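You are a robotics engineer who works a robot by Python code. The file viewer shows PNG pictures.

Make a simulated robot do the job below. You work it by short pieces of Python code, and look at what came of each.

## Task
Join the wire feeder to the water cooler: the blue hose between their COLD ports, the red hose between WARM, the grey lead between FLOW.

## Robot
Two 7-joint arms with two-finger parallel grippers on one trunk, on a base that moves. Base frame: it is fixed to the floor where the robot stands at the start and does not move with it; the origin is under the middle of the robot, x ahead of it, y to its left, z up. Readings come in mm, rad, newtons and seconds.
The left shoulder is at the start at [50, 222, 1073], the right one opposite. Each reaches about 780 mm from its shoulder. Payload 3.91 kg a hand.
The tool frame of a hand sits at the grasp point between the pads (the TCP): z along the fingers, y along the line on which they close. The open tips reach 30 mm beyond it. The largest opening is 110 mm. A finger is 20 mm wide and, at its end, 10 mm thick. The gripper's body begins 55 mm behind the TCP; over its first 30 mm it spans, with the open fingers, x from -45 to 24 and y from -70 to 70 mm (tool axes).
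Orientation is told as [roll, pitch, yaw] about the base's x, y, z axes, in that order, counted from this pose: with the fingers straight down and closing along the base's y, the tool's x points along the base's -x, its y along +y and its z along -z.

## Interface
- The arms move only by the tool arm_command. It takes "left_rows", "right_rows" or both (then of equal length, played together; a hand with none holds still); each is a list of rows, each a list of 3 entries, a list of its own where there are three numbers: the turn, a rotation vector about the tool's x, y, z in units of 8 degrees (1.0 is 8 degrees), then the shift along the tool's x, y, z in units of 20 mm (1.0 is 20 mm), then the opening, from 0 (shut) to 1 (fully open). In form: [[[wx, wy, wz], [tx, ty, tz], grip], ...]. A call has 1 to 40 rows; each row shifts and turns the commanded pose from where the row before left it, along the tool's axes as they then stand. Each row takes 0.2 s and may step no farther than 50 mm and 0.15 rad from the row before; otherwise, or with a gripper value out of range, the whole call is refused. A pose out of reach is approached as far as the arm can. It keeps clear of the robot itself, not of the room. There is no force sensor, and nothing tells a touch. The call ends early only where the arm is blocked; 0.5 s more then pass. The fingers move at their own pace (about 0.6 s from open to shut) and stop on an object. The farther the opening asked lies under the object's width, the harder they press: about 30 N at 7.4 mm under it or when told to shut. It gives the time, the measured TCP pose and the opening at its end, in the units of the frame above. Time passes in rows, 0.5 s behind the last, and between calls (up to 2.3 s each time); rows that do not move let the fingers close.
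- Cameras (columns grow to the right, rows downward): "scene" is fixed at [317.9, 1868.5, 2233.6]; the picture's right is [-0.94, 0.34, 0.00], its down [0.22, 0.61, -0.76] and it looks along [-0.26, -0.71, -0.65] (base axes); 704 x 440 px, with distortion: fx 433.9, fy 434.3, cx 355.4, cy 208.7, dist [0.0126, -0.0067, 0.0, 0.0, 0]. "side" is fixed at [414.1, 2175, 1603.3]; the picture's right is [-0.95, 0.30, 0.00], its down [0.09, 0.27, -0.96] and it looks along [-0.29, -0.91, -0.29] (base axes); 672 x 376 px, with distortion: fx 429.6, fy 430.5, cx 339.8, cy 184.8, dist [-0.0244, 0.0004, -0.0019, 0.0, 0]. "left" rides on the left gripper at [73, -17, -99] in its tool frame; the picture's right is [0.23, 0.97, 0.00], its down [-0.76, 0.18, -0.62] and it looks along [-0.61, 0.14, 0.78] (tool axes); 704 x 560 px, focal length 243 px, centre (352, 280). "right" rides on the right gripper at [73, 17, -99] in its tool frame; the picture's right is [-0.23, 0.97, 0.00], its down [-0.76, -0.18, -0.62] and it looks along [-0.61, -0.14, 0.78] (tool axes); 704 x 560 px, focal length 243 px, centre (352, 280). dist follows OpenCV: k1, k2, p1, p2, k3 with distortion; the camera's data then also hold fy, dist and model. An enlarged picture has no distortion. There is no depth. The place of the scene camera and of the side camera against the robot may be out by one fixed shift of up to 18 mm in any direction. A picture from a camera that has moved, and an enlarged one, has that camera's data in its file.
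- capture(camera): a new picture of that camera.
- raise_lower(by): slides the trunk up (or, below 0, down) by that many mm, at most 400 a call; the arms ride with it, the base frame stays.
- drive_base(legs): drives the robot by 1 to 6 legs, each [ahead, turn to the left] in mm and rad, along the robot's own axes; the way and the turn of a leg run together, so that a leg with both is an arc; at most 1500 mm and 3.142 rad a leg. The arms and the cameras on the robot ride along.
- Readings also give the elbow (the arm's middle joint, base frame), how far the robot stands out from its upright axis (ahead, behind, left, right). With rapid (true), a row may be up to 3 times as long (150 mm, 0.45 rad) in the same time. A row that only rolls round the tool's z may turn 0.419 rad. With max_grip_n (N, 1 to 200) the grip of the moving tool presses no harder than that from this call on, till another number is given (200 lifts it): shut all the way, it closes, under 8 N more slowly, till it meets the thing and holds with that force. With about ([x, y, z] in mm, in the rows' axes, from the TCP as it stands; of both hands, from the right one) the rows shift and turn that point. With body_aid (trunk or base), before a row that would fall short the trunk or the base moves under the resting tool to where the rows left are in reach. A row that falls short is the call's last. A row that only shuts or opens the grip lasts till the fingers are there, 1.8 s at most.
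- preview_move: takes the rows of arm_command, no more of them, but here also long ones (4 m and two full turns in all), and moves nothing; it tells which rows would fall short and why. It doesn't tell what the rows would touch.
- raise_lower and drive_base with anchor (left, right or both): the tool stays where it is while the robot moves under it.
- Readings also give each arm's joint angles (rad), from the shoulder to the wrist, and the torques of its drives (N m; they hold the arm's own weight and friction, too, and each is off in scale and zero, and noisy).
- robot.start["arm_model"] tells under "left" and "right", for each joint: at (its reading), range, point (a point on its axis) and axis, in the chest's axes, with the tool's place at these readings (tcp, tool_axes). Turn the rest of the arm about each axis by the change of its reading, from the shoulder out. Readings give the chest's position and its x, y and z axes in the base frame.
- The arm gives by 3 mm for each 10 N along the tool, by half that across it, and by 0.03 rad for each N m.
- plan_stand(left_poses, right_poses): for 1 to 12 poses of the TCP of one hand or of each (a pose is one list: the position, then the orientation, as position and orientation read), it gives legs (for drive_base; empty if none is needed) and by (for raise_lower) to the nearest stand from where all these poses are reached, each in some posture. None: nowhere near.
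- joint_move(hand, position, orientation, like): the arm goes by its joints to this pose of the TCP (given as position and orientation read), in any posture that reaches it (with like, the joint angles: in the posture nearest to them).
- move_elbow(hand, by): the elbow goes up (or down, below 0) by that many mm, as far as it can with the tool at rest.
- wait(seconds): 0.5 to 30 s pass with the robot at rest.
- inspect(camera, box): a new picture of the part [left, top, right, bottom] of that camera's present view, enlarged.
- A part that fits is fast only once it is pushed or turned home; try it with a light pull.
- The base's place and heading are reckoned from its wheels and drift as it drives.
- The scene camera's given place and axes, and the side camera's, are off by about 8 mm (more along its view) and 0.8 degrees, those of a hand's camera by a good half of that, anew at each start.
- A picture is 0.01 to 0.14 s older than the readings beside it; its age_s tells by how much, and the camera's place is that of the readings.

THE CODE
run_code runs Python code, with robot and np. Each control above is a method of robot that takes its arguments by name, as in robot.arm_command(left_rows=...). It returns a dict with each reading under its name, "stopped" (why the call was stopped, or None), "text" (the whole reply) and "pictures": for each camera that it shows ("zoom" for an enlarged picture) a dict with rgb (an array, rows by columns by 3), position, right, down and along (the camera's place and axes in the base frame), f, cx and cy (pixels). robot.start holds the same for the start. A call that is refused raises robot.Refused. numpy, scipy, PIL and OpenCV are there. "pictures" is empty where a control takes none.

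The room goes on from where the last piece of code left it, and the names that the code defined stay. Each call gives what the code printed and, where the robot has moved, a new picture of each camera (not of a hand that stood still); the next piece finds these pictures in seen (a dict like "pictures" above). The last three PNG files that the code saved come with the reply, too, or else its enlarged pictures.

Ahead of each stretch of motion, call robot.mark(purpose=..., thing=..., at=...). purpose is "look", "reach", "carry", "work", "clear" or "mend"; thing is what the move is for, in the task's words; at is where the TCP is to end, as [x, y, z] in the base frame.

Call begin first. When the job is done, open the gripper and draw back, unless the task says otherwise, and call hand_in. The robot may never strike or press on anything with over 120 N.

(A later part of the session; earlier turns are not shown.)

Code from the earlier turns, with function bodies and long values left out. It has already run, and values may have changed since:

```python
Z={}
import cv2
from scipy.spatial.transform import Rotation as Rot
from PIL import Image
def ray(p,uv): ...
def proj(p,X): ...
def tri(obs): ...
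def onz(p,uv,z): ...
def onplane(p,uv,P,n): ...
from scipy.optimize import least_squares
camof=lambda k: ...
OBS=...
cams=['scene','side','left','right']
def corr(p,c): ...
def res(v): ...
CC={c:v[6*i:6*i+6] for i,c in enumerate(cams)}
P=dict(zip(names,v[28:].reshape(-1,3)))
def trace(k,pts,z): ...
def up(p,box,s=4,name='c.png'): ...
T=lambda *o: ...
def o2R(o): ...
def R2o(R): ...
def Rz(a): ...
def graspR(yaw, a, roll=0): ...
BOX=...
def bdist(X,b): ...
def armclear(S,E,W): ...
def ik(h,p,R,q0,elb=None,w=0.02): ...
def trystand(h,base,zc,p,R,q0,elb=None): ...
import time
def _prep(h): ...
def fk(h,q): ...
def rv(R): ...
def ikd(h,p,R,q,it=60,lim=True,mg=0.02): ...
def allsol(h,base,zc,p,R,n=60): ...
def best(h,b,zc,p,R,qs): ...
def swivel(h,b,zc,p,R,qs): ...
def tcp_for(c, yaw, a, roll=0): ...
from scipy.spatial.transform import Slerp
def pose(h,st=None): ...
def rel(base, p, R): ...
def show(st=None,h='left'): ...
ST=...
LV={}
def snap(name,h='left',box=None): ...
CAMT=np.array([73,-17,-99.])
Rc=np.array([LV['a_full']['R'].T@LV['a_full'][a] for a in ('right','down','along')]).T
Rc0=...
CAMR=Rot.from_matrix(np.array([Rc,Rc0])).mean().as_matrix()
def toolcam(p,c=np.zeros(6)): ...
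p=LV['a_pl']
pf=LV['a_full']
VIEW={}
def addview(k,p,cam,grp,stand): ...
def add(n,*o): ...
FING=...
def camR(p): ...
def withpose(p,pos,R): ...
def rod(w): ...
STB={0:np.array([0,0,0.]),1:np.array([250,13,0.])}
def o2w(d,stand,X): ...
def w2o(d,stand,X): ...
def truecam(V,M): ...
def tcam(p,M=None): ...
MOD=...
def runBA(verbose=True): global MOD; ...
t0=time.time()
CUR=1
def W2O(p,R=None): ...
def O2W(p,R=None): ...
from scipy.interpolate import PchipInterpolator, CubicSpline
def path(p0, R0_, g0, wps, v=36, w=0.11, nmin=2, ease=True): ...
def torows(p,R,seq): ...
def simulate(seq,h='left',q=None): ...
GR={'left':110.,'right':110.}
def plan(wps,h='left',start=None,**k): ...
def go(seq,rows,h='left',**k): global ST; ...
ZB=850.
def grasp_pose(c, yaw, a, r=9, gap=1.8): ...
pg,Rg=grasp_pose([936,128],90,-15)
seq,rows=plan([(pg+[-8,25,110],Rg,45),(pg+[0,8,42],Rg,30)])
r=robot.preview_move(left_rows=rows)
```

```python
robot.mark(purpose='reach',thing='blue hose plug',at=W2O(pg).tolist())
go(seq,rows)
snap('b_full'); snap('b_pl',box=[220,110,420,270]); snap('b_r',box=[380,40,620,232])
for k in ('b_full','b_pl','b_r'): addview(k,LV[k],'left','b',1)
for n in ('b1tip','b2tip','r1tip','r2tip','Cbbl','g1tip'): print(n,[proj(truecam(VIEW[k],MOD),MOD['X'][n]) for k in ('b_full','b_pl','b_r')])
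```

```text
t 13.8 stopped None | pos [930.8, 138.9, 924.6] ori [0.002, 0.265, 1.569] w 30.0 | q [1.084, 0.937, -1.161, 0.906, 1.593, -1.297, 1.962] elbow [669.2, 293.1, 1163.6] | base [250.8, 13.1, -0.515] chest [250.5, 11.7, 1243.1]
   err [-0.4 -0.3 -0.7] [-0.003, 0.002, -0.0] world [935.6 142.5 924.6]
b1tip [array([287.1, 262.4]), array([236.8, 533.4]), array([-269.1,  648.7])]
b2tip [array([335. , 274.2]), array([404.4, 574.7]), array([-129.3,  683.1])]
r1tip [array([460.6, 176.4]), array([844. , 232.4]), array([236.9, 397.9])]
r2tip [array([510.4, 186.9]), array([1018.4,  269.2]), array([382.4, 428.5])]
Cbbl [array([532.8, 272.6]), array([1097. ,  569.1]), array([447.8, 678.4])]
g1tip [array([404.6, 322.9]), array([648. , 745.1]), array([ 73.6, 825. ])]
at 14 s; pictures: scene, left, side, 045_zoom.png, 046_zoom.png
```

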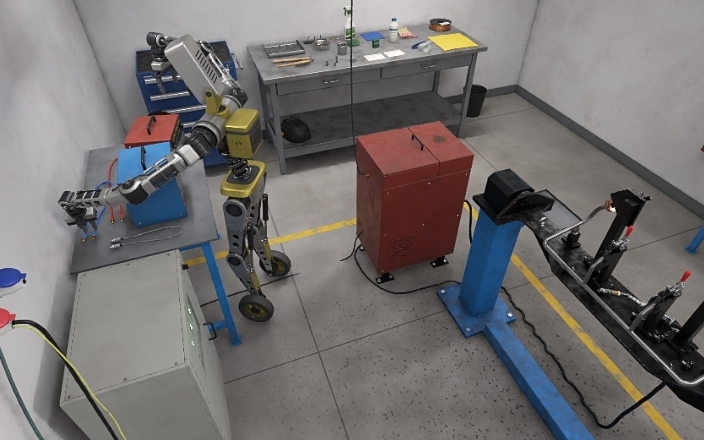

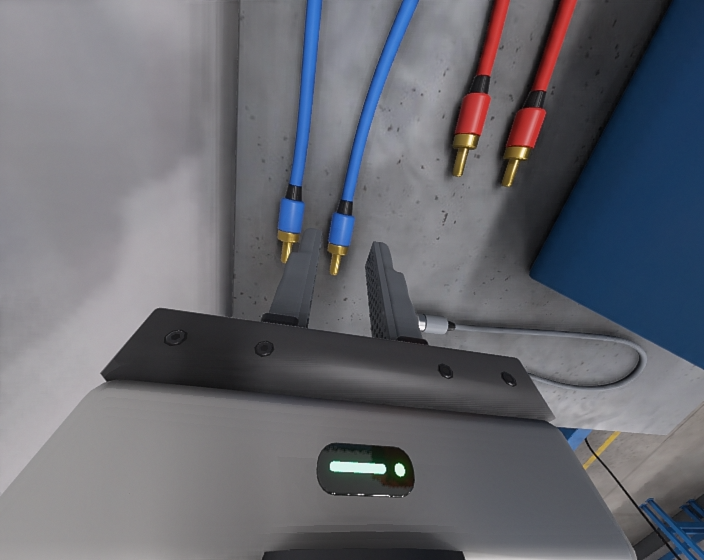

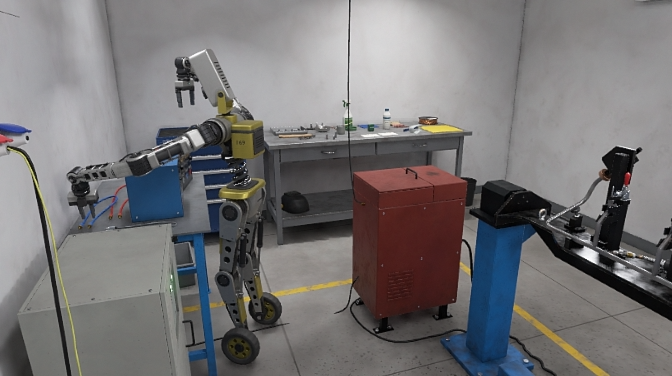

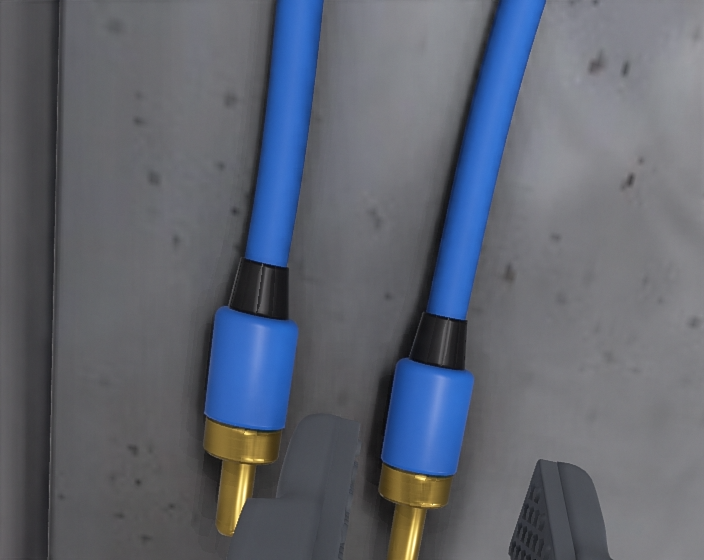

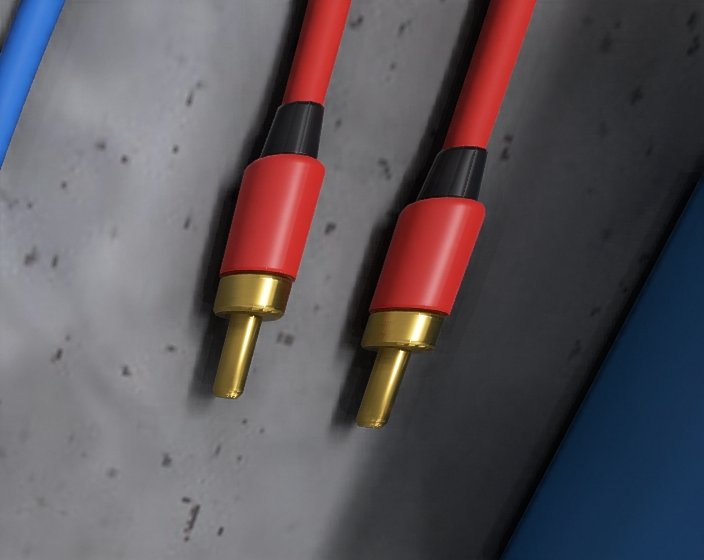

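```python
def projN(p,X):
    v=X-np.array(p['position']); z=v@np.array(p['along'])
    return np.stack([p['cx']+p['f']*(v@np.array(p['right']))/z,p['cy']+p.get('fy',p['f'])*(v@np.array(p['down']))/z],-1),z
def rectify(p,O,ex,ey,nx,ny,res):
    g=np.array(O)+res*(np.arange(nx)[None,:,None]*np.array(ex)+np.arange(ny)[:,None,None]*np.array(ey))
    uv,z=projN(p,g); uv[z<=0]=-10
    return cv2.remap(p['rgb'],uv[...,0].astype(np.float32),uv[...,1].astype(np.float32),cv2.INTER_CUBIC),g
def specks(k1,k2,O,nx,ny,res=0.4,tag='sp',hw=14,sr=12):
    p1,p2=truecam(VIEW[k1],MOD),truecam(VIEW[k2],MOD)
    a,g=rectify(p1,O,[1,0,0],[0,1,0],nx,ny,res); b,_=rectify(p2,O,[1,0,0],[0,1,0],nx,ny,res)
    def prep(i):
        f=i.astype(np.float32); sat=(f.max(2)-f.min(2)>25)|(f.max(2)<25); y=f.mean(2)
        return cv2.GaussianBlur(y,(0,0),1.2)-cv2.GaussianBlur(y,(0,0),6), cv2.dilate(sat.astype(np.uint8),np.ones((2*hw+9,2*hw+9)))
    A_,ma=prep(a); B_,mb=prep(b); m=(ma|mb)==0; m[:hw+sr+1]=0;m[-hw-sr-1:]=0;m[:,:hw+sr+1]=0;m[:,-hw-sr-1:]=0
    pts=cv2.goodFeaturesToTrack(A_,14,0.03,25,mask=m.astype(np.uint8)); out=[]
    for x,y in ([] if pts is None else pts[:,0].astype(int)):
        c=cv2.matchTemplate(B_[y-hw-sr:y+hw+sr+1,x-hw-sr:x+hw+sr+1],A_[y-hw:y+hw+1,x-hw:x+hw+1],cv2.TM_CCOEFF_NORMED)
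        j,i=np.unravel_index(c.argmax(),c.shape)
        if c.max()>0.8 and 0<i<2*sr and 0<j<2*sr:
            dx=i-sr+(c[j,i-1]-c[j,i+1])/2/(c[j,i-1]-2*c[j,i]+c[j,i+1]); dy=j-sr+(c[j-1,i]-c[j+1,i])/2/(c[j-1,i]-2*c[j,i]+c[j+1,i])
            u1=proj(p1,g[y,x]); u2=proj(p2,g[y,x]+[dx*res,dy*res,0]); out.append((u1,u2)); print(g[y,x],round(dx*res,1),round(dy*res,1),tri([(p1,u1),(p2,u2)]))
    return out
m1=specks('a_pl','b_r',[790,0,850],330,330)
m2=specks('a_pl','b_pl',[880,30,850],330,330)
```

```text
[860.4 102.  850. ] 3.0 -0.1 (array([860.6, 101.6, 844.7]), [0.6, 0.6])
[904.8  75.2 850. ] 2.3 0.2 (array([905.5,  74.4, 844.6]), [0.6, 0.6])
[886.4  76.  850. ] 2.4 0.2 (array([886.8,  75.2, 844.8]), [0.6, 0.6])
[902.   34.4 850. ] 2.2 0.7 (array([902.5,  32.7, 843.8]), [0.5, 0.5])
[848.   34.8 850. ] 2.8 0.8 (array([847.8,  33.4, 844.6]), [0.5, 0.5])
[891.2  30.  850. ] 2.4 0.8 (array([891.6,  28.2, 843.7]), [0.5, 0.5])
[869.2  92.8 850. ] 2.8 -0.0 (array([869.4,  92.2, 844.7]), [0.6, 0.6])
[891.2  20.  850. ] 2.3 1.0 (array([891.5,  18. , 843.7]), [0.5, 0.5])
[856.   87.2 850. ] 3.0 0.1 (array([856. ,  86.6, 844.6]), [0.6, 0.6])
[846.4  80.4 850. ] 3.1 0.2 (array([846.3,  79.6, 844.6]), [0.6, 0.6])
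[882.4 100.  850. ] 2.6 -0.0 (array([882.9,  99.6, 844.9]), [0.6, 0.6])
[899.6  48.8 850. ] 2.2 0.5 (array([900.1,  47.5, 844.2]), [0.5, 0.5])
[904.8  75.2 850. ] 2.3 0.3 (array([905.5,  74.4, 844.7]), [0.6, 0.6])
[911.6  58.  850. ] 2.1 0.4 (array([912.3,  56.9, 844.4]), [0.5, 0.5])
[925.2  97.6 850. ] 1.8 0.0 (array([926.1,  97.3, 846.1]), [0.6, 0.6])
[916.4  89.6 850. ] 2.1 -0.0 (array([917.3,  89. , 845. ]), [0.6, 0.6])
[993.2 107.2 850. ] 1.0 -0.4 (array([994.4, 106.8, 847.2]), [0.4, 0.4])
[998.   97.6 850. ] 1.1 -0.2 (array([999.2,  97.3, 847.8]), [0.5, 0.5])
[954.  96. 850.] 1.6 -0.1 (array([955.2,  95.6, 846. ]), [0.6, 0.6])
[895.6  94.4 850. ] 2.4 -0.0 (array([896.2,  93.9, 844.9]), [0.6, 0.6])
[892.8 112.4 850. ] 2.5 -0.3 (array([893.4, 112.1, 845.2]), [0.6, 0.6])
[912.  101.6 850. ] 2.2 -0.1 (array([912.8, 101.2, 845.3]), [0.6, 0.6])
at 14 s; pictures: none, as the robot has not moved
```

```python
for i,(u1,u2) in enumerate(m1[:9]): add('sp%d'%i,('a_pl',u1),('b_r',u2))
for i,(u1,u2) in enumerate(m2[2:8]): add('spb%d'%i,('a_pl',u1),('b_pl',u2))
add('r1tip',('b_r',(228,394))); add('r2tip',('b_r',(372,423))); add('b1tip',('b_pl',(227,531))); add('b2tip',('b_full',(333.3,274.3))); add('Cbbl',('b_full',(530.5,274)))
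FING.append(('b_pl',[10,15,30],(540,460)))
def runBA(verbose=True):
    global MOD
    names=[n for n in OBS if len(OBS[n])>=2]
    grps=sorted({VIEW[k]['grp'] for n in names for k,_ in OBS[n] if VIEW[k]['grp']}); sts=sorted({VIEW[k]['stand'] for n in names for k,_ in OBS[n]}-{0})
    X0=[MOD['X'][n] if n in MOD['X'] else tri([(truecam(VIEW[k],MOD),u) for k,u in OBS[n]])[0] for n in names]
    v0=np.concatenate([MOD['cam'][c] for c in cams]+[MOD['grp'].get(g,np.zeros(6)) for g in grps]+[MOD['st'].get(s,np.zeros(3)) for s in sts]+[MOD['ex']]+X0)
    def unpack(v):
        i=0; M=dict(cam={},grp={},st={})
        for c in cams: M['cam'][c]=v[i:i+6]; i+=6
        for g in grps: M['grp'][g]=v[i:i+6]; i+=6
        for s in sts: M['st'][s]=v[i:i+3]; i+=3
        M['ex']=v[i:i+7]; i+=7; M['XA']=v[i:].reshape(-1,3); M['X']=dict(zip(names,M['XA'])); return M
    by={}
    for i,n in enumerate(names):
        for k,u in OBS[n]: by.setdefault(k,[]).append((i,u,0.8 if VIEW[k]['p']['f']<300 else 1.0 if n.startswith(('sp','au')) else 2.0))
    by={k:(np.array([x[0] for x in v]),np.array([x[1] for x in v],float),np.array([x[2] for x in v])[:,None]) for k,v in by.items()}
    def res(v):
        M=unpack(v); X=M['X']; C=M['cam']; sh=M['ex'][:3]; zb=M['ex'][3]; fe=M['ex'][4:]; r=[]
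        for k,(ii,uu,ss) in by.items(): r+=list(((projN(truecam(VIEW[k],M),M['XA'][ii])[0]-uu)/ss).ravel())
        for k,F,u in FING:
            F=np.array(F,float); F=F+[np.sign(F[0])*fe[0],np.sign(F[1])*fe[1],fe[2]]
            r+=list((proj(tcam(VIEW[k]['p'],M),F)-u)/3)
        r+=list(fe/[0.7,0.7,0.7])
        for c in ('scene','side'): r+=list((C[c][:3]-sh)/6)+list(C[c][3:]/0.01)
        for c in ('left','right'): r+=list(C[c][:3]/3.5)+list(C[c][3:]/0.007)
        for g in grps: r+=list(M['grp'][g][:3]/0.7)+list(M['grp'][g][3:]/0.0015)
        for s in sts: r+=list(M['st'][s]/[10,10,0.03])
        r+=list(sh/9)
        for n in ('Cfbl','Cfbr','Cbbl','Ffbl','Ffbr','Bfl','Bfr','Bbr'): r.append((X[n][2]-zb)/2.5)
        for n in names:
            if n.startswith('sp'): r.append((X[n][2]-zb)/0.3)
        for n in ('b1tip','b2tip','r1tip','r2tip','g1tip','g1rear','g2rear'): r.append((X[n][2]-zb-8.5)/1.5)
        r+=list((X['ftip']-[337.3,221.4+62,1225])/3)
        r+=[(X['Cftl'][2]-X['Cbtl'][2]),(X['Cftr'][2]-X['Cbtr'][2]),(X['Cftl'][2]-X['Cftr'][2])]
        r+=list((X['Cftl']-X['Cfbl'])[:2]/1.5)+list((X['Cbtl']-X['Cbbl'])[:2]/1.5)+list((X['Cftr']-X['Cfbr'])[:2]/1.5)
        for a in 'FC':
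            r+=[(X[a+'flow'][2]-X[a+'cold'][2])/.3,(X[a+'warm'][2]-X[a+'cold'][2])/.3]+list(((X[a+'flow']+X[a+'warm'])/2-X[a+'cold'])/.5)
        r+=list((X['s_ft']-X['s_fb'])[:2]/.5)+list((X['s_bt']-X['s_bb'])[:2]/.5)+[(X['s_ft']-X['s_bt'])[2]/.5,(X['s_fb']-X['s_bb'])[2]/.5]
        return np.array(r)
    s=least_squares(res,v0,x_scale='jac',loss='soft_l1',max_nfev=20)
    M=unpack(s.x); MOD=M
    print('cost',round(s.cost,1),'ex',M['ex'])
    for c in cams: print(c,M['cam'][c][:3],np.degrees(M['cam'][c][3:]).round(2).tolist())
    for s_ in sts: print('stand',s_,M['st'][s_][:2],round(np.degrees(M['st'][s_][2]),2))
    print('grp',{g:(M['grp'][g][:3].round(1).tolist(),(M['grp'][g][3:]*1000).round(1).tolist()) for g in grps[-6:]})
    for n in names:
        e=[(k,np.round(proj(truecam(VIEW[k],M),M['X'][n])-uv,1).tolist()) for k,uv in OBS[n]]
        bad=[x for x in e if np.abs(x[1]).max()>(1.5 if VIEW[x[0]]['p']['f']<300 else 3.5)]
        if bad or (verbose and (n[1:] in('flow','cold','warm') or 'tip' in n)): print(n,M['X'][n],bad)
    print('fingers',[np.round(proj(tcam(VIEW[k]['p']),F)-u,1).tolist() for k,F,u in FING])
t0=time.time(); runBA(); print(time.time()-t0, O2W(pose('left')[0]))
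```

```text
cost 26.0 ex [ -5.3   3.9  -5.2 848.   -0.4   0.3  -0. ]
scene [-8.5  1.5 -6.6] [-0.1, 0.2, 0.22]
side [-4.6  9.  -5.8] [0.3, -0.16, -0.23]
left [ 1.8 -3.3 -4.1] [-0.16, 0.88, 0.22]
right [ 2.6 -1.6 -4.4] [0.05, 0.33, 0.15]
stand 1 [6.5 1.9] 0.11
grp {'a': ([0.4, 0.1, -0.8], [0.1, -0.6, 0.0]), 'b': ([-0.4, -0.1, 0.4], [-0.3, 0.4, 0.2]), 'left0': ([-0.0, -0.1, 0.1], [0.6, 0.1, -0.5]), 'left1': ([0.1, -0.1, 0.1], [-0.2, -0.6, 0.3]), 'right0': ([-0.2, 0.1, -0.0], [0.1, 0.3, 0.0]), 'right1': ([0.1, 0.0, 0.1], [0.1, -0.3, 0.0])}
Fflow [ 540.5 -314.3  907.1] []
Fwarm [ 505.6 -490.3  907.1] []
Fcold [ 523.  -402.3  907.1] []
Cflow [539.  -95.5 906.9] []
Ccold [537.2  -5.3 906.9] []
Cftl [ 536.1  131.8 1105.2] [('sc_c', [1.4, 4.0])]
b1tip [977.5 163.6 857.2] []
b2tip [938.4 166.2 858.2] []
r1tip [865.4  74.7 856.7] []
r2tip [825.1  72.8 856. ] []
g1tip [867.9 200.6 857.4] []
ftip [ 337.9  284.4 1223.8] []
Cwarm [535.5  84.9 906.9] []
fingers [[3.6, -3.5], [2.9, 3.7], [0.0, -3.3], [-3.2, 1.8], [-3.4, -3.5]]
14.70121431350708 [937.1 142.1 924.6]
at 14 s; pictures: none, as the robot has not moved
```

```python
ZB=848.
BOX['cooler']=([652,-4,976],[116,139,129],np.radians(1))
def wz(k,u,z): return onz(truecam(VIEW[k],MOD),u,z)
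c1=wz('b_pl',(428,417),857); print(c1,wz('b_pl',(381,450),857),wz('b_pl',(461,455),857),wz('b_pl',(447,320),857),wz('b_full',(333.3,274.3),857))
pg,Rg=grasp_pose([c1[0],c1[1]],90,-15,gap=2.2); print(pg)
robot.mark(purpose='reach',thing='blue hose plug',at=W2O(pg).tolist())
seq,rows=plan([(pg,Rg,30)],v=18); 
seq+= [(seq[-1][0],seq[-1][1],0)]; rows=torows(*pose('left'),seq)
go(seq,rows,max_grip_n=30)
snap('c_pl',box=[280,160,420,272])
```

```text
[939.  129.7 857. ] [947.6 138.9 857. ] [930.1 136.4 857. ] [939.2 109.2 857. ] [938.2 167.2 857. ]
[939.  136.6 881.7]
t 15.6 stopped None | pos [932.6, 133.5, 881.4] ori [-0.002, 0.258, 1.568] w 15.5 | q [1.031, 0.846, -1.155, 0.768, 1.583, -1.227, 1.89] elbow [669.3, 268.3, 1142.2] | base [250.8, 13.1, -0.515] chest [250.2, 11.7, 1243.1]
   err [-0.1  0.1 -0.3] [0.004, -0.002, -0.0] world [938.9 136.7 881.4]
at 16 s; pictures: scene, left, side, 049_zoom.png
```

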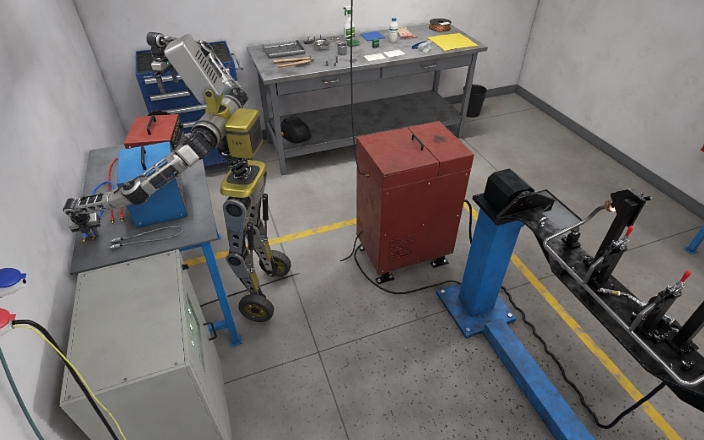

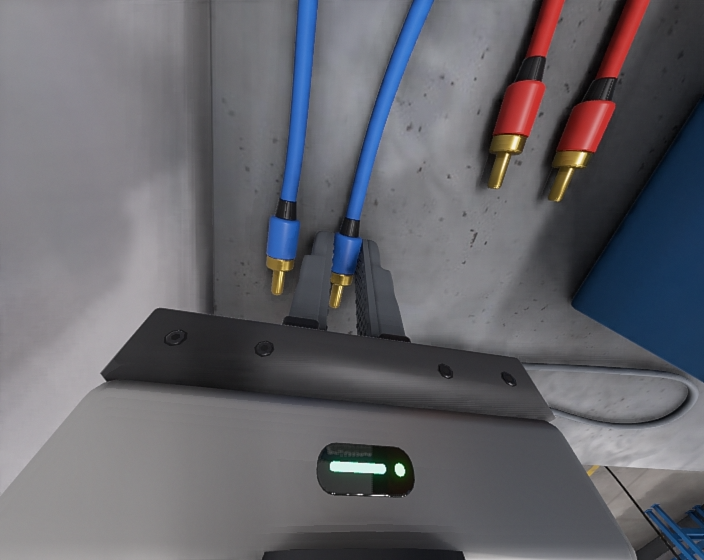

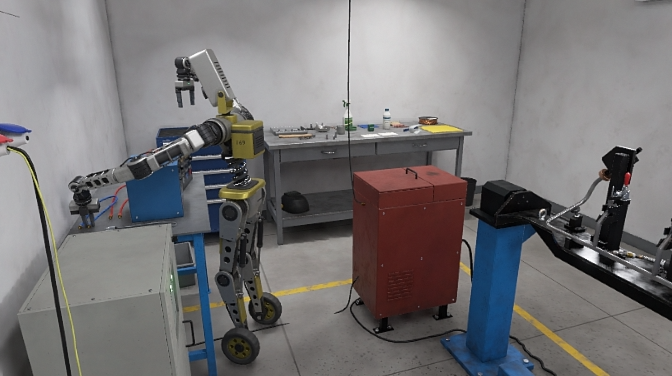

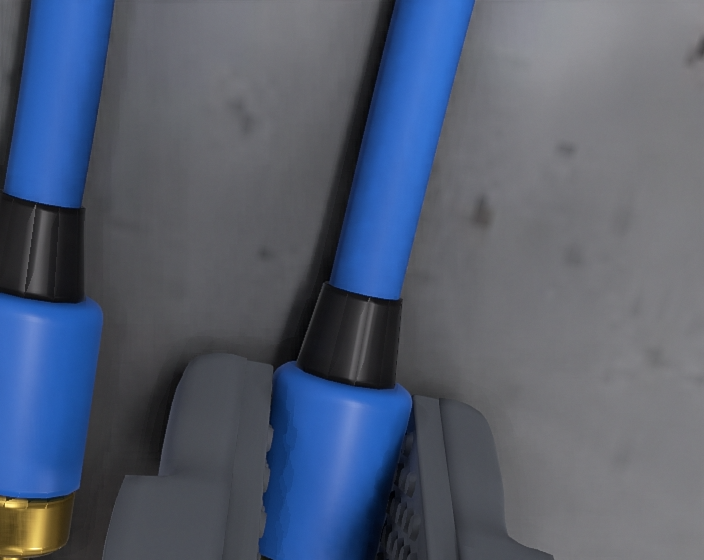

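```python
c2=np.array([922,272.]); yw=68
p2,R2=grasp_pose(c2,yw,-15,gap=2.4)
robot.mark(purpose='carry',thing='blue hose plug',at=W2O(p2).tolist())
GR['left']=0
pm,Rm=grasp_pose([936,205],82,-15,gap=14)
seq,rows=plan([(pm,Rm,0),(p2,R2,0)],v=30); print(simulate(seq)[0][-1])
go(seq,rows)
snap('d_full'); snap('d_pl',box=[270,190,420,330])
```

```text
(np.float64(0.0), 92)
t 17.4 stopped None | pos [919.2, 274.6, 881.7] ori [0.0, 0.262, 1.186] w 15.5 | q [1.0, 0.939, -1.079, 0.471, 1.649, -1.396, 1.124] elbow [659.9, 296.0, 1144.6] | base [250.8, 13.1, -0.515] chest [250.5, 11.6, 1243.1]
   err [ 0.6 -0.6 -0.2] [-0.0, 0.0, 0.001] world [925.2 277.8 881.7]
at 18 s; pictures: scene, left, side, 053_zoom.png
```

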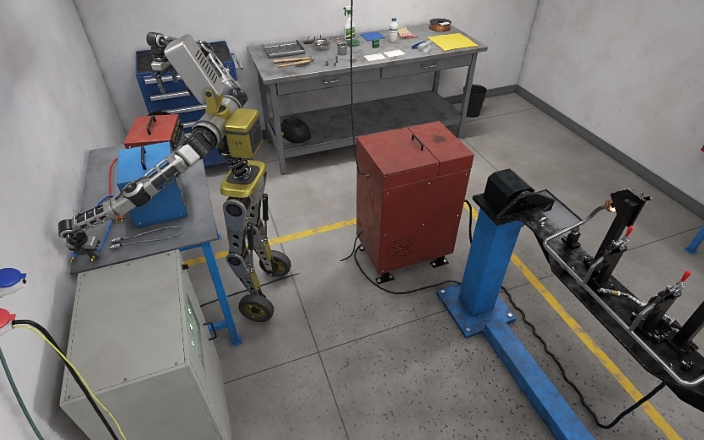

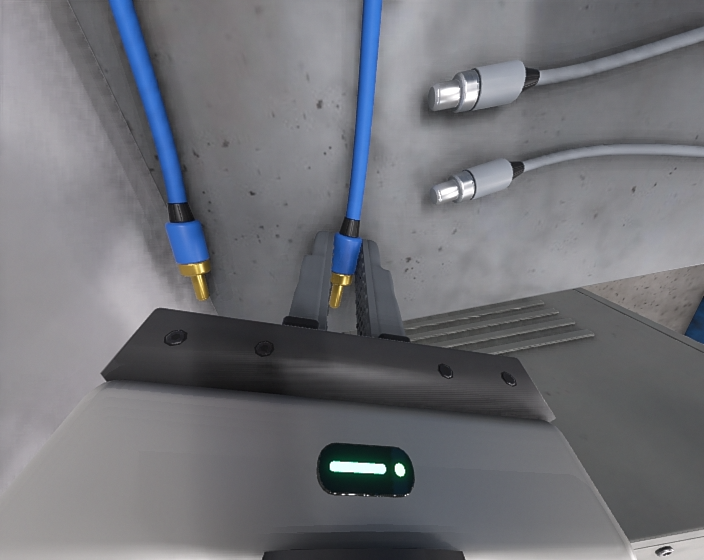

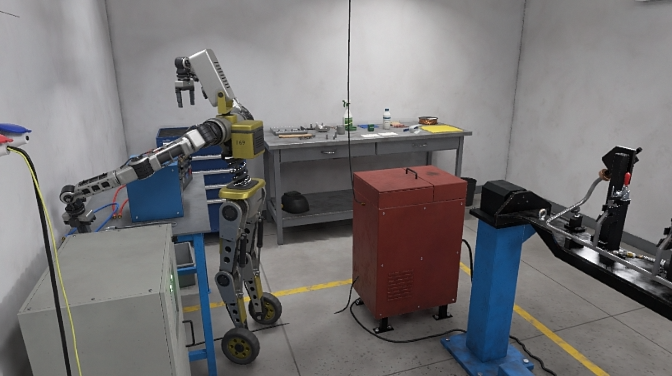

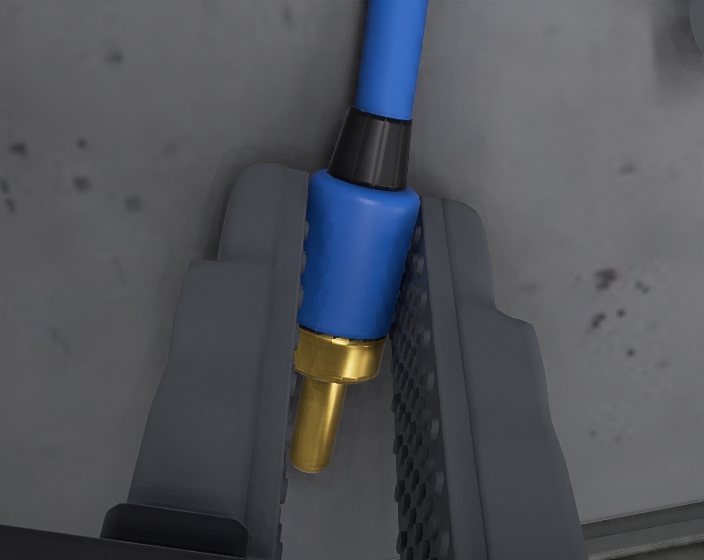

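```python
def fix(name,cam,box):
    p=robot.inspect(camera=cam,box=box)['pictures']['zoom']; Z[name]=p; addview(name,p,cam,None,0); return truecam(VIEW[name],MOD)
addview('d_full',LV['d_full'],'left','d',1); addview('d_pl',LV['d_pl'],'left','d',1)
print('other plug',wz('d_full',(187,243),857),wz('d_full',(203,299),857),wz('d_full',(150,95),853),wz('d_full',(118,0),853))
print('own',wz('d_pl',(310,466),857),wz('d_pl',(358,265),857),wz('d_full',(372,0),853))
s1=fix('sc_d','scene',[50,150,230,280]); s2=fix('sd_d','side',[50,160,200,250])
```

```text
other plug [1009.9  247.4  857. ] [1015.5  282.9  857. ] [999.2 178.7 853. ] [996.4 146.8 853. ]
own [935.8 304.7 857. ] [922.2 271.6 857. ] [891.9 159.7 853. ]
at 18 s; pictures: 055_zoom.png, 056_zoom.png
```

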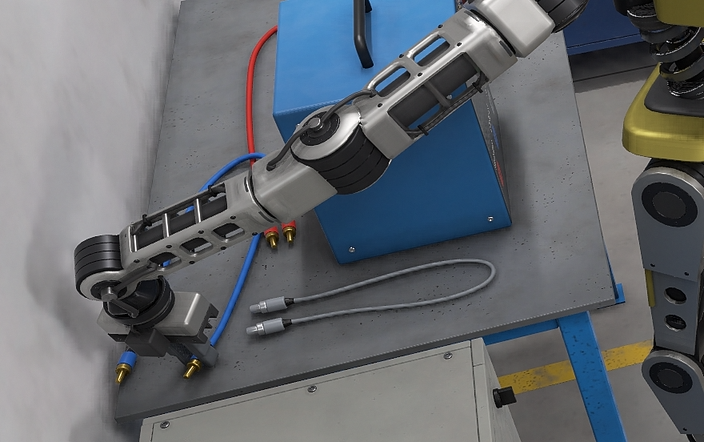

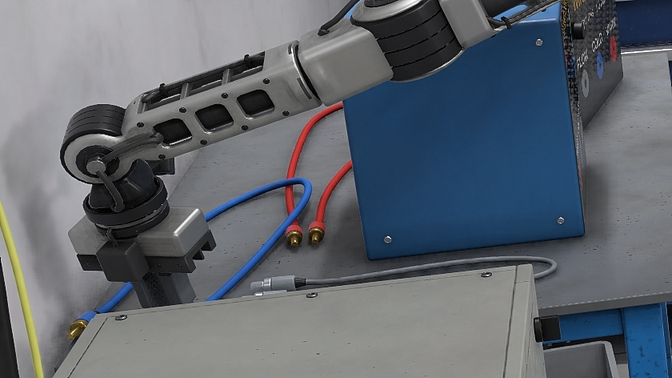

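```python
t2=np.array([np.cos(np.radians(yw)),np.sin(np.radians(yw))])
AG=32
pe,Re=grasp_pose(c2-2*t2,yw,AG,gap=1.8)
robot.mark(purpose='reach',thing='blue hose plug',at=W2O(pe).tolist())
p,R=pose('left')
pa,Ra=grasp_pose(c2,yw,-15,gap=2.4)
pb,Rb=grasp_pose(c2,yw,10,gap=2.4); pb[:2]=(pa[:2]*22+pe[:2]*25)/47
first=W2O(pa,Ra)
seq=[first+(25,)]+path(*first,25,[W2O(pb,Rb)+(25,),W2O(pe,Re)+(25,)],w=0.12)
rows=torows(p,R,seq); print(len(rows),simulate(seq))
go(seq,rows)
snap('e_full'); snap('e_pl',box=[270,170,420,290])
for k in ('e_full','e_pl'): addview(k,LV[k],'left','e',1)
```

```text
10 ([(np.float64(0.0), 92), (np.float64(0.0), 96), (np.float64(0.1), 101), (np.float64(0.1), 105), (np.float64(0.0), 107), (np.float64(0.0), 104), (np.float64(0.0), 87), (np.float64(0.0), 71), (np.float64(0.0), 58), (np.float64(0.0), 52)], [1.03, 1.0, -1.41, 1.16, 0.88, -1.39, 2.02])
t 20.0 stopped None | pos [911.7, 256.5, 881.0] ori [-0.006, -0.56, 1.185] w 24.7 | q [1.031, 1.012, -1.426, 1.173, 0.883, -1.381, 2.033] elbow [654.1, 317.1, 1157.9] | base [250.8, 13.1, -0.515] chest [250.1, 11.4, 1243.1]
   err [ 0.7 -0.   0.7] [-0.001, -0.005, -0.003] world [917.8 259.7 881. ]
at 20 s; pictures: scene, left, side, 059_zoom.png
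```

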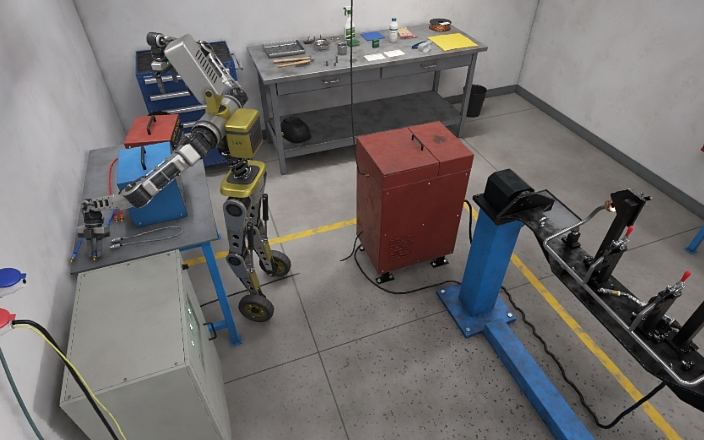

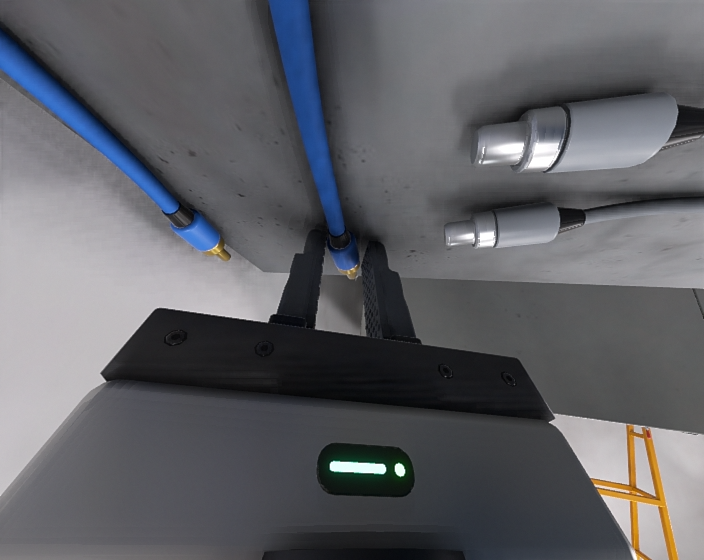

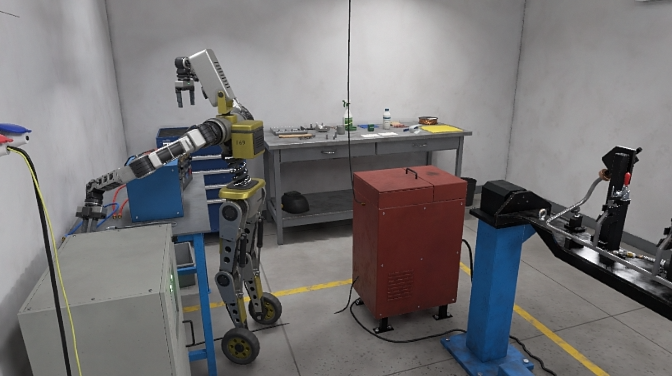

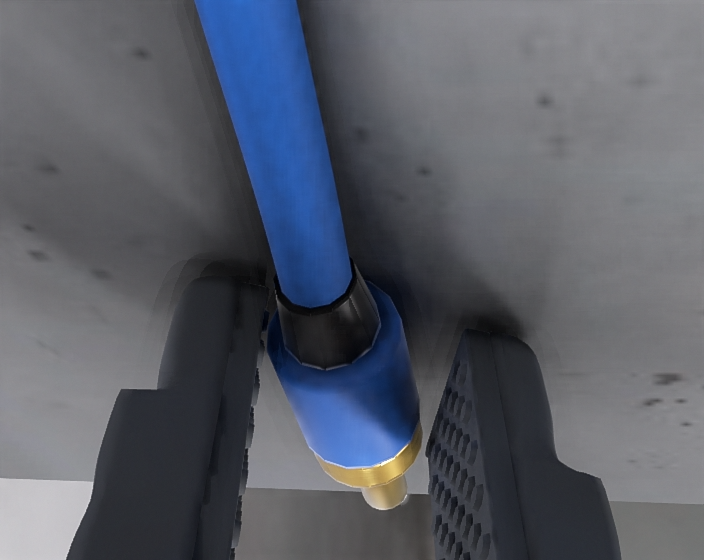

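```python
from PIL import ImageDraw
HOSE=dict(nip=(-18.5,0,3.7),ring=(0,7,8.3),col=(7,31,9.0),boot=(31,42,6.5,5.0))
def circ(c,t,r,n=48):
    a=np.cross(t,[0.1,0.2,1]); a/=np.linalg.norm(a); b=np.cross(t,a); th=np.linspace(0,2*np.pi,n+1)[:,None]
    return c+r*(np.cos(th)*a+np.sin(th)*b)
def overlay(p,plugs,name='o.png',D=None,s=1,extra=(),box=None):
    D=D or HOSE
    im=Image.fromarray(p['rgb']); o=np.zeros(2)
    if box: im=im.crop(box); o=np.array(box[:2])
    im=im.resize((im.width*s,im.height*s),Image.BICUBIC); d=ImageDraw.Draw(im)
    f=lambda X:[tuple((x-o+0.5)*s-0.5) for x in projN(p,X)[0]]
    for sh,t in plugs:
        for k,v in D.items():
            for s_,r in ((v[0],v[2]),(v[1],v[-1])): d.line(f(circ(sh-s_*t,t,r)),fill=(0,255,0),width=1)
    for X in extra: d.line(f(X),fill=(255,0,255),width=1)
    im.save(name)
def tdir(y,pt=0): y,pt=np.radians([y,pt]); return np.array([np.cos(y)*np.cos(pt),np.sin(y)*np.cos(pt),np.sin(pt)])
def fitplug(obs,sh0,y0,p0=0,D=None,pri=None,freeD=False):
    # obs: (cam, kind, part, uv): kind 's' = outline of the part's side, 'f'/'r' = on its front/rear rim
    D=dict(D or HOSE); keys=list(D); 
    def un(v):
        E=D
        if freeD:
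            x=v[5:]; E=dict(nip=(x[0],0,x[1]),ring=(0,x[2],x[3]),col=(x[2],x[4],x[5]),boot=(x[4],x[6],x[7],x[8]))
        return v[:3],tdir(v[3],v[4]),E
    d0=np.array([D['nip'][0],D['nip'][2],D['ring'][1],D['ring'][2],D['col'][1],D['col'][2],D['boot'][1],D['boot'][2],D['boot'][3]])
    def res(v):
        sh,t,E=un(v); r=[]
        for p,kind,part,uv in obs:
            o,d=ray(p,uv); e=E[part]
            if kind=='s':
                n=np.cross(d,t); r.append(abs((sh-o)@n)/np.linalg.norm(n)-e[2])
            else:
                c=sh-t*(e[0] if kind in 'fF' else e[1]); rad=0 if kind in 'FR' else e[2] if kind=='f' else e[-1]
                if rad==0: r+=list(np.cross(c-o,d))
                else:
                    C=circ(c,t,rad,360)-o; r.append(np.linalg.norm(np.cross(C,d),axis=1).min())
        r=[x/0.2 for x in r]
        if pri: r+=list(pri(sh,t,v))
        if freeD: r+=list((v[5:]-d0)/2)
        return np.array(r)
    s=least_squares(res,np.r_[sh0,y0,p0,d0 if freeD else []],diff_step=None,x_scale=1,loss='soft_l1',jac='3-point')
    sh,t,E=un(s.x); print('shoulder',sh,'yaw,pitch',s.x[3:5],'rms',round(float(np.sqrt(np.mean(s.fun**2))*0.2),2), {k:np.round(v,1).tolist() for k,v in E.items()} if freeD else '')
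    return sh,t,E
pb_=truecam(VIEW['d_pl'],MOD)
o=[(pb_,'s','col',u) for u in ((305,230),(301,300),(416,230),(397,305))]+[(pb_,'f','col',u) for u in ((345,337),(320,334),(372,338))]+[(pb_,'r','col',u) for u in ((318,171),(415,194))]+\
  [(pb_,'s','ring',u) for u in ((295,350),(383,358))]+[(pb_,'f','ring',u) for u in ((337,383),(310,378),(365,381))]+[(pb_,'s','nip',u) for u in ((301,400),(293,450),(343,400),(333,450))]+[(pb_,'f','nip',(310,473))]+\
  [(pb_,'r','boot',u) for u in ((353,107),(382,118),(411,121))]+[(pb_,'f','boot',u) for u in ((328,168),(365,187),(406,189))]
sh,t,E=fitplug(o,[929,288,857],68,0,pri=lambda sh,t,v:[(sh[2]-857.3)/0.2,v[4]/0.5],freeD=True)
overlay(pb_,[(sh,t)],'a.png',E,2,box=(220,60,520,520))
pe_=truecam(VIEW['e_pl'],MOD)
o=[(pe_,'s','col',u) for u in ((280,385),(300,435),(404,335),(416,400))]+[(pe_,'f','col',u) for u in ((355,468),(325,461),(395,457))]+[(pe_,'f','ring',u) for u in ((370,487),(340,482),(405,472))]+[(pe_,'f','nip',u) for u in ((385,509),(366,498),(406,495))]+\
  [(pe_,'r','boot',u) for u in ((316,307),(280,290),(350,285))]+[(pe_,'f','boot',u) for u in ((328,369),(290,352),(375,338))]
sh2,t2_,_=fitplug(o,[925,288,857],80,0,D=E,pri=lambda sh,t,v:[(sh[2]-857)/1.5,v[4]/1])
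overlay(pe_,[(sh2,t2_)],'b.png',E,2,box=(220,220,520,540))
```

```text
shoulder [929.1 287.1 857.3] yaw,pitch [69.  -0.1] rms 0.33 {'nip': [-18.1, 0.0, 3.2], 'ring': [0.0, 8.2, 6.7], 'col': [8.2, 30.6, 8.0], 'boot': [30.6, 40.2, 6.4, 4.7]}
shoulder [922.6 283.6 861. ] yaw,pitch [87.9  3.5] rms 0.4
at 20 s; pictures: a.png, b.png
```

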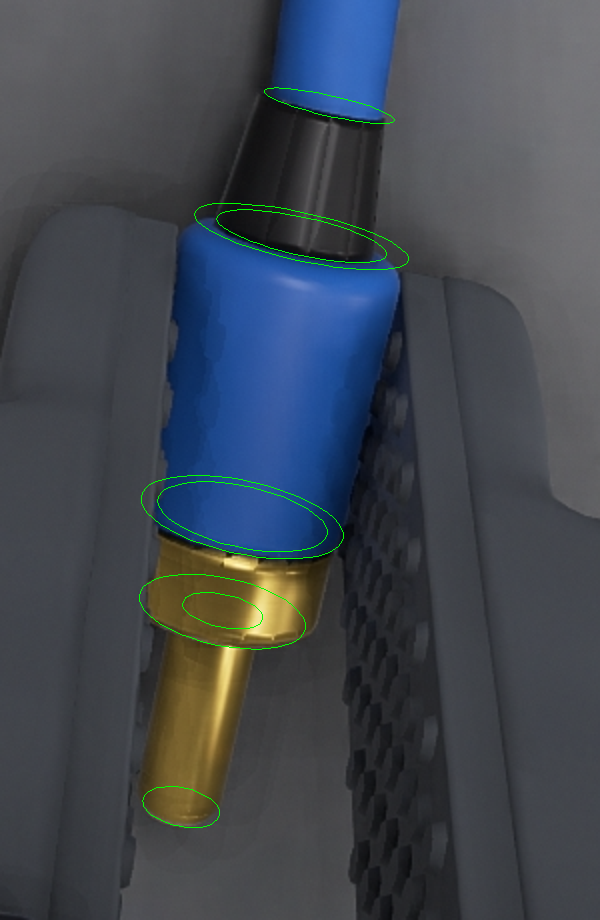

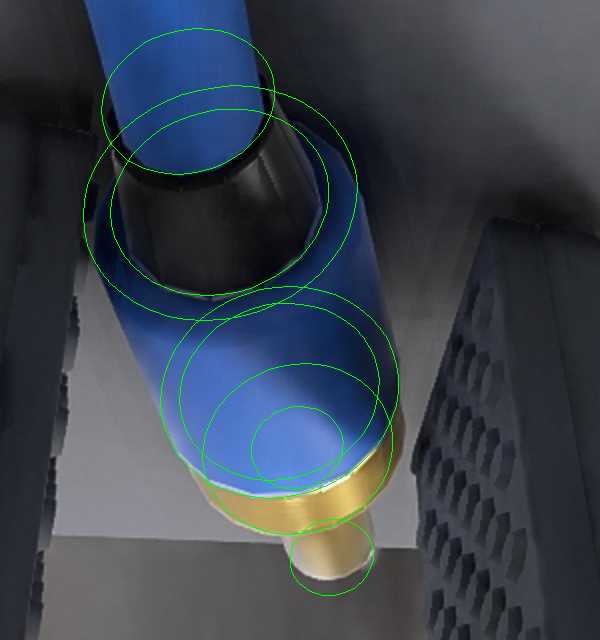

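```python
def rimd(o,d,c,t,r):
    C=circ(c,t,r,120)-o; C=C-np.outer(C@d,d); A_=C[:-1]; B_=C[1:]-A_
    u=np.clip(-(A_*B_).sum(1)/np.maximum((B_*B_).sum(1),1e-12),0,1); dist=np.linalg.norm(A_+u[:,None]*B_,axis=1).min()
    X=o+d*((c-o)@t)/(d@t); return dist*np.sign(np.linalg.norm(X-c)-r)
def plugres(obs,sh,t,E):
    r=[]
    for p,kind,part,uv in obs:
        o,d=ray(p,uv); e=E[part]
        if kind=='s':
            n=np.cross(d,t); r.append(abs((sh-o)@n)/np.linalg.norm(n)-e[2])
        elif kind in 'FR': r+=list(np.cross(sh-t*(e[0] if kind=='F' else e[1])-o,d))
        else: r.append(rimd(o,d,sh-t*(e[0] if kind=='f' else e[1]),t,e[2] if kind=='f' else e[-1]))
    return r
def fitplug(obs,sh0,y0,p0=0,D=None,pri=None,freeD=False,R=np.eye(3)):
    D=dict(D or HOSE)
    def un(v):
        E=D
        if freeD:
            x=v[5:]; E=dict(nip=(x[0],0,x[1]),ring=(0,x[2],x[3]),col=(x[2],x[4],x[5]),boot=(x[4],x[6],x[7],x[8]))
        return v[:3]+sh0,R@tdir(v[3]+y0,v[4]+p0),E
    d0=np.array([D['nip'][0],D['nip'][2],D['ring'][1],D['ring'][2],D['col'][1],D['col'][2],D['boot'][1],D['boot'][2],D['boot'][3]])
    def res(v):
        sh,t,E=un(v); r=[x/0.2 for x in plugres(obs,sh,t,E)]
        if pri: r+=list(pri(sh,t,v[3]+y0,v[4]+p0))
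        if freeD: r+=list((v[5:]-d0)/2)
        return np.array(r)
    s=least_squares(res,np.r_[np.zeros(5),d0 if freeD else []],loss='soft_l1',f_scale=2)
    sh,t,E=un(s.x); print('shoulder',sh,'tip',sh-t*E['nip'][0],'yaw,pitch',s.x[3:5]+[y0,p0],'res',np.round(plugres(obs,sh,t,E),1), {k:np.round(v,1).tolist() for k,v in E.items()} if freeD else '')
    return sh,t,E
def mk(p,**k):
    return [(p,key.split('_')[0],key.split('_')[1],u) for key,us in k.items() for u in us]
pr=truecam(VIEW['b_r'],MOD)
o=mk(pr,s_col=[(238,190),(223,255),(319,195),(302,258)],f_col=[(258,272),(235,271),(282,276)],s_ring=[(217,292),(289,298)],f_ring=[(222,314),(270,320)],s_nip=[(226,330),(216,375),(258,332),(247,377)],f_nip=[(228,398)],r_boot=[(303,102),(286,103),(321,105)],f_boot=[(262,157),(316,158)])
sh,t,E=fitplug(o,[867,57,857],95,0,pri=lambda sh,t,y,p:[(sh[2]-856.5)/0.2,p/0.5],freeD=True)
pb2=truecam(VIEW['b_pl'],MOD)
o=mk(pb2,s_col=[(391,390),(383,450),(472,395),(461,455)],f_col=[(420,475),(395,470),(445,477)],s_ring=[(380,480),(451,490)],f_ring=[(385,499),(438,507)],s_nip=[(393,520),(388,550),(424,522),(419,552)],r_boot=[(425,314),(447,319),(466,321)],f_boot=[(409,357),(437,366),(464,369)])
sh,t,E2=fitplug(o,[938,148,857],90,0,pri=lambda sh,t,y,p:[(sh[2]-856.5)/0.2,p/0.5],freeD=True)
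HOSE={k:tuple((np.array(E[k])+np.array(E2[k]))/2) for k in E}; HOSE['nip']=(E['nip'][0],0,HOSE['nip'][2])
o=mk(pe_,s_col=[(280,385),(300,435),(404,335),(416,400)],f_col=[(355,468),(325,461),(395,457)],f_ring=[(370,487),(340,482),(405,472)],f_nip=[(385,509),(366,498),(406,495)],r_boot=[(316,307),(280,290),(350,285)],f_boot=[(328,369),(290,352),(375,338)])
sh2,t2_,_=fitplug(o,[925,288,857],80,0,pri=lambda sh,t,y,p:[(sh[2]-856.5)/1.5,p/1])
overlay(pe_,[(sh2,t2_)],'b.png',None,2,box=(220,220,520,540))
```

```text
shoulder [867.6  57.2 856.5] tip [865.6  75.4 856.5] yaw,pitch [96.2 -0. ] res [ 0.2  0.  -0.2 -0.   0.   0.2 -0.2 -0.1  0.1 -0.2  0.2  0.2 -0.2 -0.1  0.1 -0.  -0.4 -0.   0.5 -0.1  0.1] {'nip': [-18.3, 0.0, 3.6], 'ring': [0.0, 7.1, 8.0], 'col': [7.1, 31.5, 8.5], 'boot': [31.5, 42.1, 6.6, 6.7]}
shoulder [938.5 147.9 856.5] tip [938.  166.4 856.5] yaw,pitch [91.7  0. ] res [ 0.1 -0.3 -0.   0.2 -0.1  0.2 -0.1 -0.1  0.1  0.2 -0.3  0.1  0.  -0.1  0.   0.1 -0.1 -0.  -0.  -0.   0.1] {'nip': [-18.5, 0.0, 3.5], 'ring': [0.0, 7.3, 8.0], 'col': [7.3, 30.0, 8.6], 'boot': [30.0, 39.2, 6.2, 4.5]}
shoulder [923.7 286.8 858.5] tip [924.3 305.1 859.4] yaw,pitch [88.1  2.8] res [-0.1  0.2 -0.2 -0.6  0.   0.   0.2  0.1  0.   0.1 -0.2 -0.3 -0.  -0.2 -1.2 -0.4  0.7 -0.1  0.2]
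at 20 s; pictures: b.png
```

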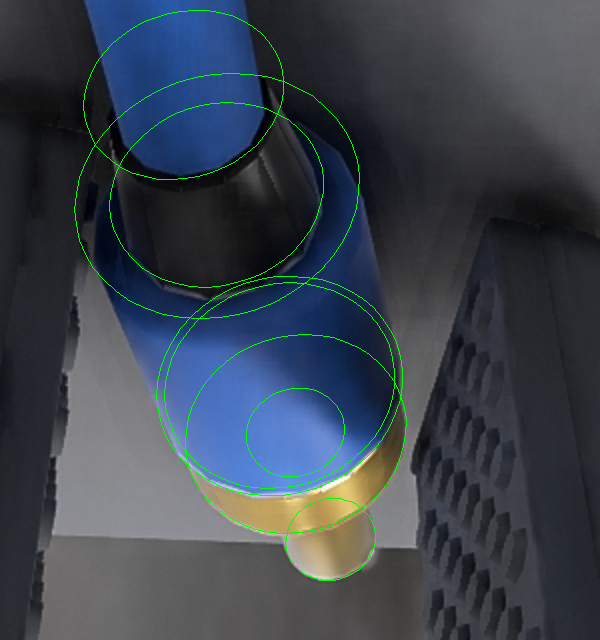

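```python
HOSE=dict(nip=(-18.3,0,3.5),ring=(0,7.2,8.0),col=(7.2,30.3,8.5),boot=(30.3,39.5,6.4,4.6))
sh2,t2_,_=fitplug(o,[925,288,857],85,0,pri=lambda sh,t,y,p:[(sh[2]-856.5)/1.5,p/1.5])
c=(sh2-21*t2_)[:2]
pe,Re=grasp_pose(c,87,AG,r=8.5,gap=1.3); print(pe)
robot.mark(purpose='reach',thing='blue hose plug',at=W2O(pe).tolist())
GR['left']=25
seq,rows=plan([(pe,Re,25)],w=0.12); seq+=[(seq[-1][0],seq[-1][1],0)]; rows=torows(*pose('left'),seq); print(len(rows),simulate(seq))
```

```text
shoulder [924.1 288.6 857.8] tip [924.7 306.8 858.8] yaw,pitch [88.2  3. ] res [ 0.   0.3 -0.1 -0.5  0.   0.1  0.2  0.  -0.   0.1 -0.2 -0.2  0.  -0.2 -0.4 -0.1  0.3 -0.2 -0. ] 
[922.9 256.3 879.8]
6 ([(np.float64(0.2), 52), (np.float64(0.0), 51), (np.float64(0.0), 49), (np.float64(0.0), 47), (np.float64(0.2), 46), (np.float64(0.2), 46)], [1.07, 0.85, -1.38, 0.87, 0.95, -1.5, 2.16])
at 20 s; pictures: none, as the robot has not moved
```

```python
go(seq,rows,max_grip_n=200)
snap('f_pl',box=[290,200,400,288]); addview('f_pl',LV['f_pl'],'left','f',1)
```

```text
t 21.9 stopped None | pos [916.7, 252.4, 880.3] ori [0.002, -0.556, 1.516] w 15.4 | q [1.059, 0.859, -1.365, 0.888, 0.946, -1.508, 2.157] elbow [670.7, 272.2, 1145.4] | base [250.8, 13.1, -0.515] chest [250.1, 11.4, 1243.1]
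   err [-0.1 -0.8  0.5] [-0.002, 0.002, 0.0] world [922.8 255.6 880.3]
at 22 s; pictures: scene, left, side, 062_zoom.png
```

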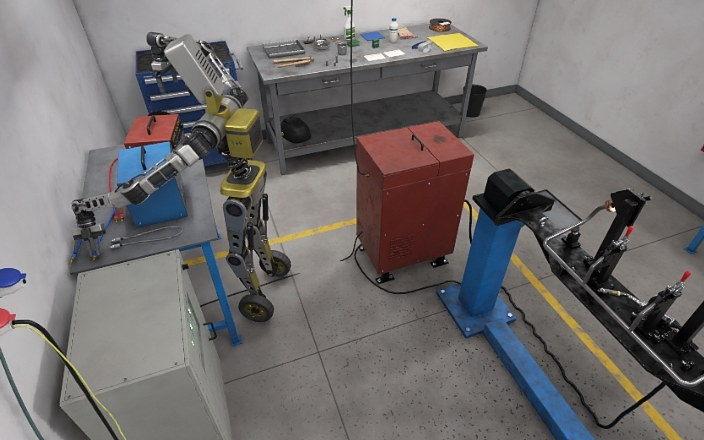

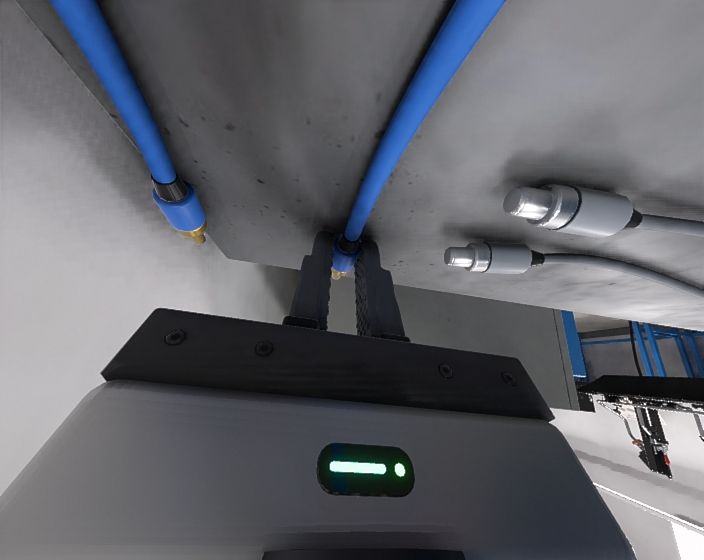

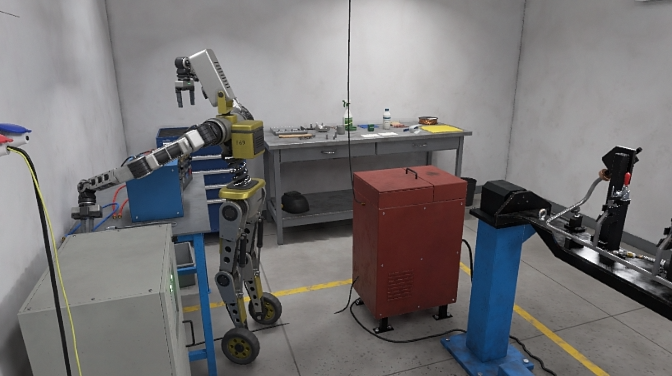

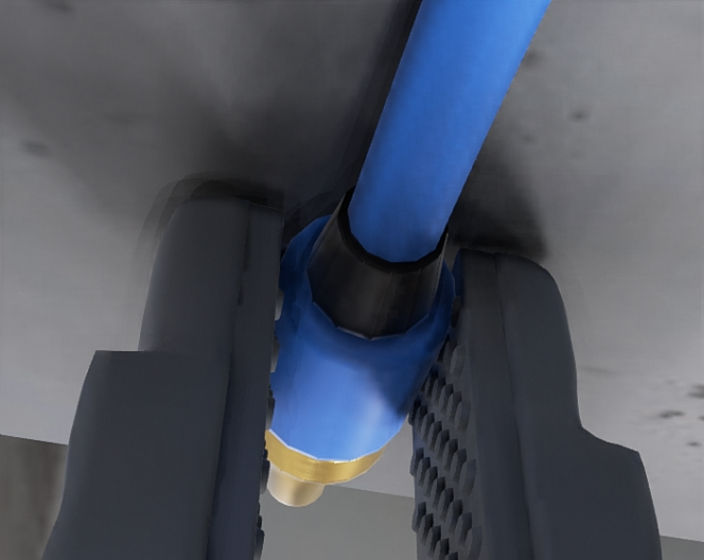

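```python
def inhand(p,**k):
    tc=tcam(p); o=mk(tc,**k); Rg=graspR(0,AG).T
    # frame G: x along the plug as gripped, z up
    tcg=withpose(tc,Rg.T@tc['position'],Rg.T@camR(tc)); o=mk(tcg,**k)
    return tcg,o,Rg
tcg,o,Rg=inhand(LV['f_pl'],s_col=[(440,360),(418,400)],f_col=[(330,461),(295,452),(370,452)],f_ring=[(320,484),(285,473),(360,475)],f_nip=[(296,506),(274,497),(318,497)],r_boot=[(395,263),(351,235),(435,252),(352,192)],f_boot=[(370,339),(315,298),(420,322)])
sh,t,_=fitplug(o,[32,0,-23],0,0,pri=lambda sh,t,y,p:[(sh[1]-21*t[1])/0.5])
overlay(tcg,[(sh,t)],'a.png',None,2,box=(220,150,520,540))
robot.mark(purpose='carry',thing='blue hose',at=W2O([880,170,1250]).tolist())
GR['left']=0
seq,rows=plan([(np.array([922,245,950.]),graspR(87,36),0),(np.array([880,170,1250.]),graspR(55,70),0)]); print(len(rows),simulate(seq))
```

```text
shoulder [ 31.8  -0.1 -21.2] tip [ 50.1  -0.1 -20.3] yaw,pitch [0.1 2.9] res [ 0.2  0.1  0.   0.2 -0.3  0.1  0.   0.  -0.1 -0.  -0.  -0.1 -0.  -0.2 -0.3  0.4 -0.  -0.3] 
13 ([(np.float64(0.2), 45), (np.float64(0.0), 44), (np.float64(0.0), 46), (np.float64(0.0), 47), (np.float64(0.0), 52), (np.float64(0.0), 61), (np.float64(0.0), 77), (np.float64(0.1), 100), (np.float64(0.0), 122), (np.float64(0.0), 136), (np.float64(0.0), 140), (np.float64(0.0), 142), (np.float64(0.1), 143)], [2.32, 0.8, -2.37, 1.74, 1.0, -1.99, 2.05])
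at 22 s; pictures: a.png
```

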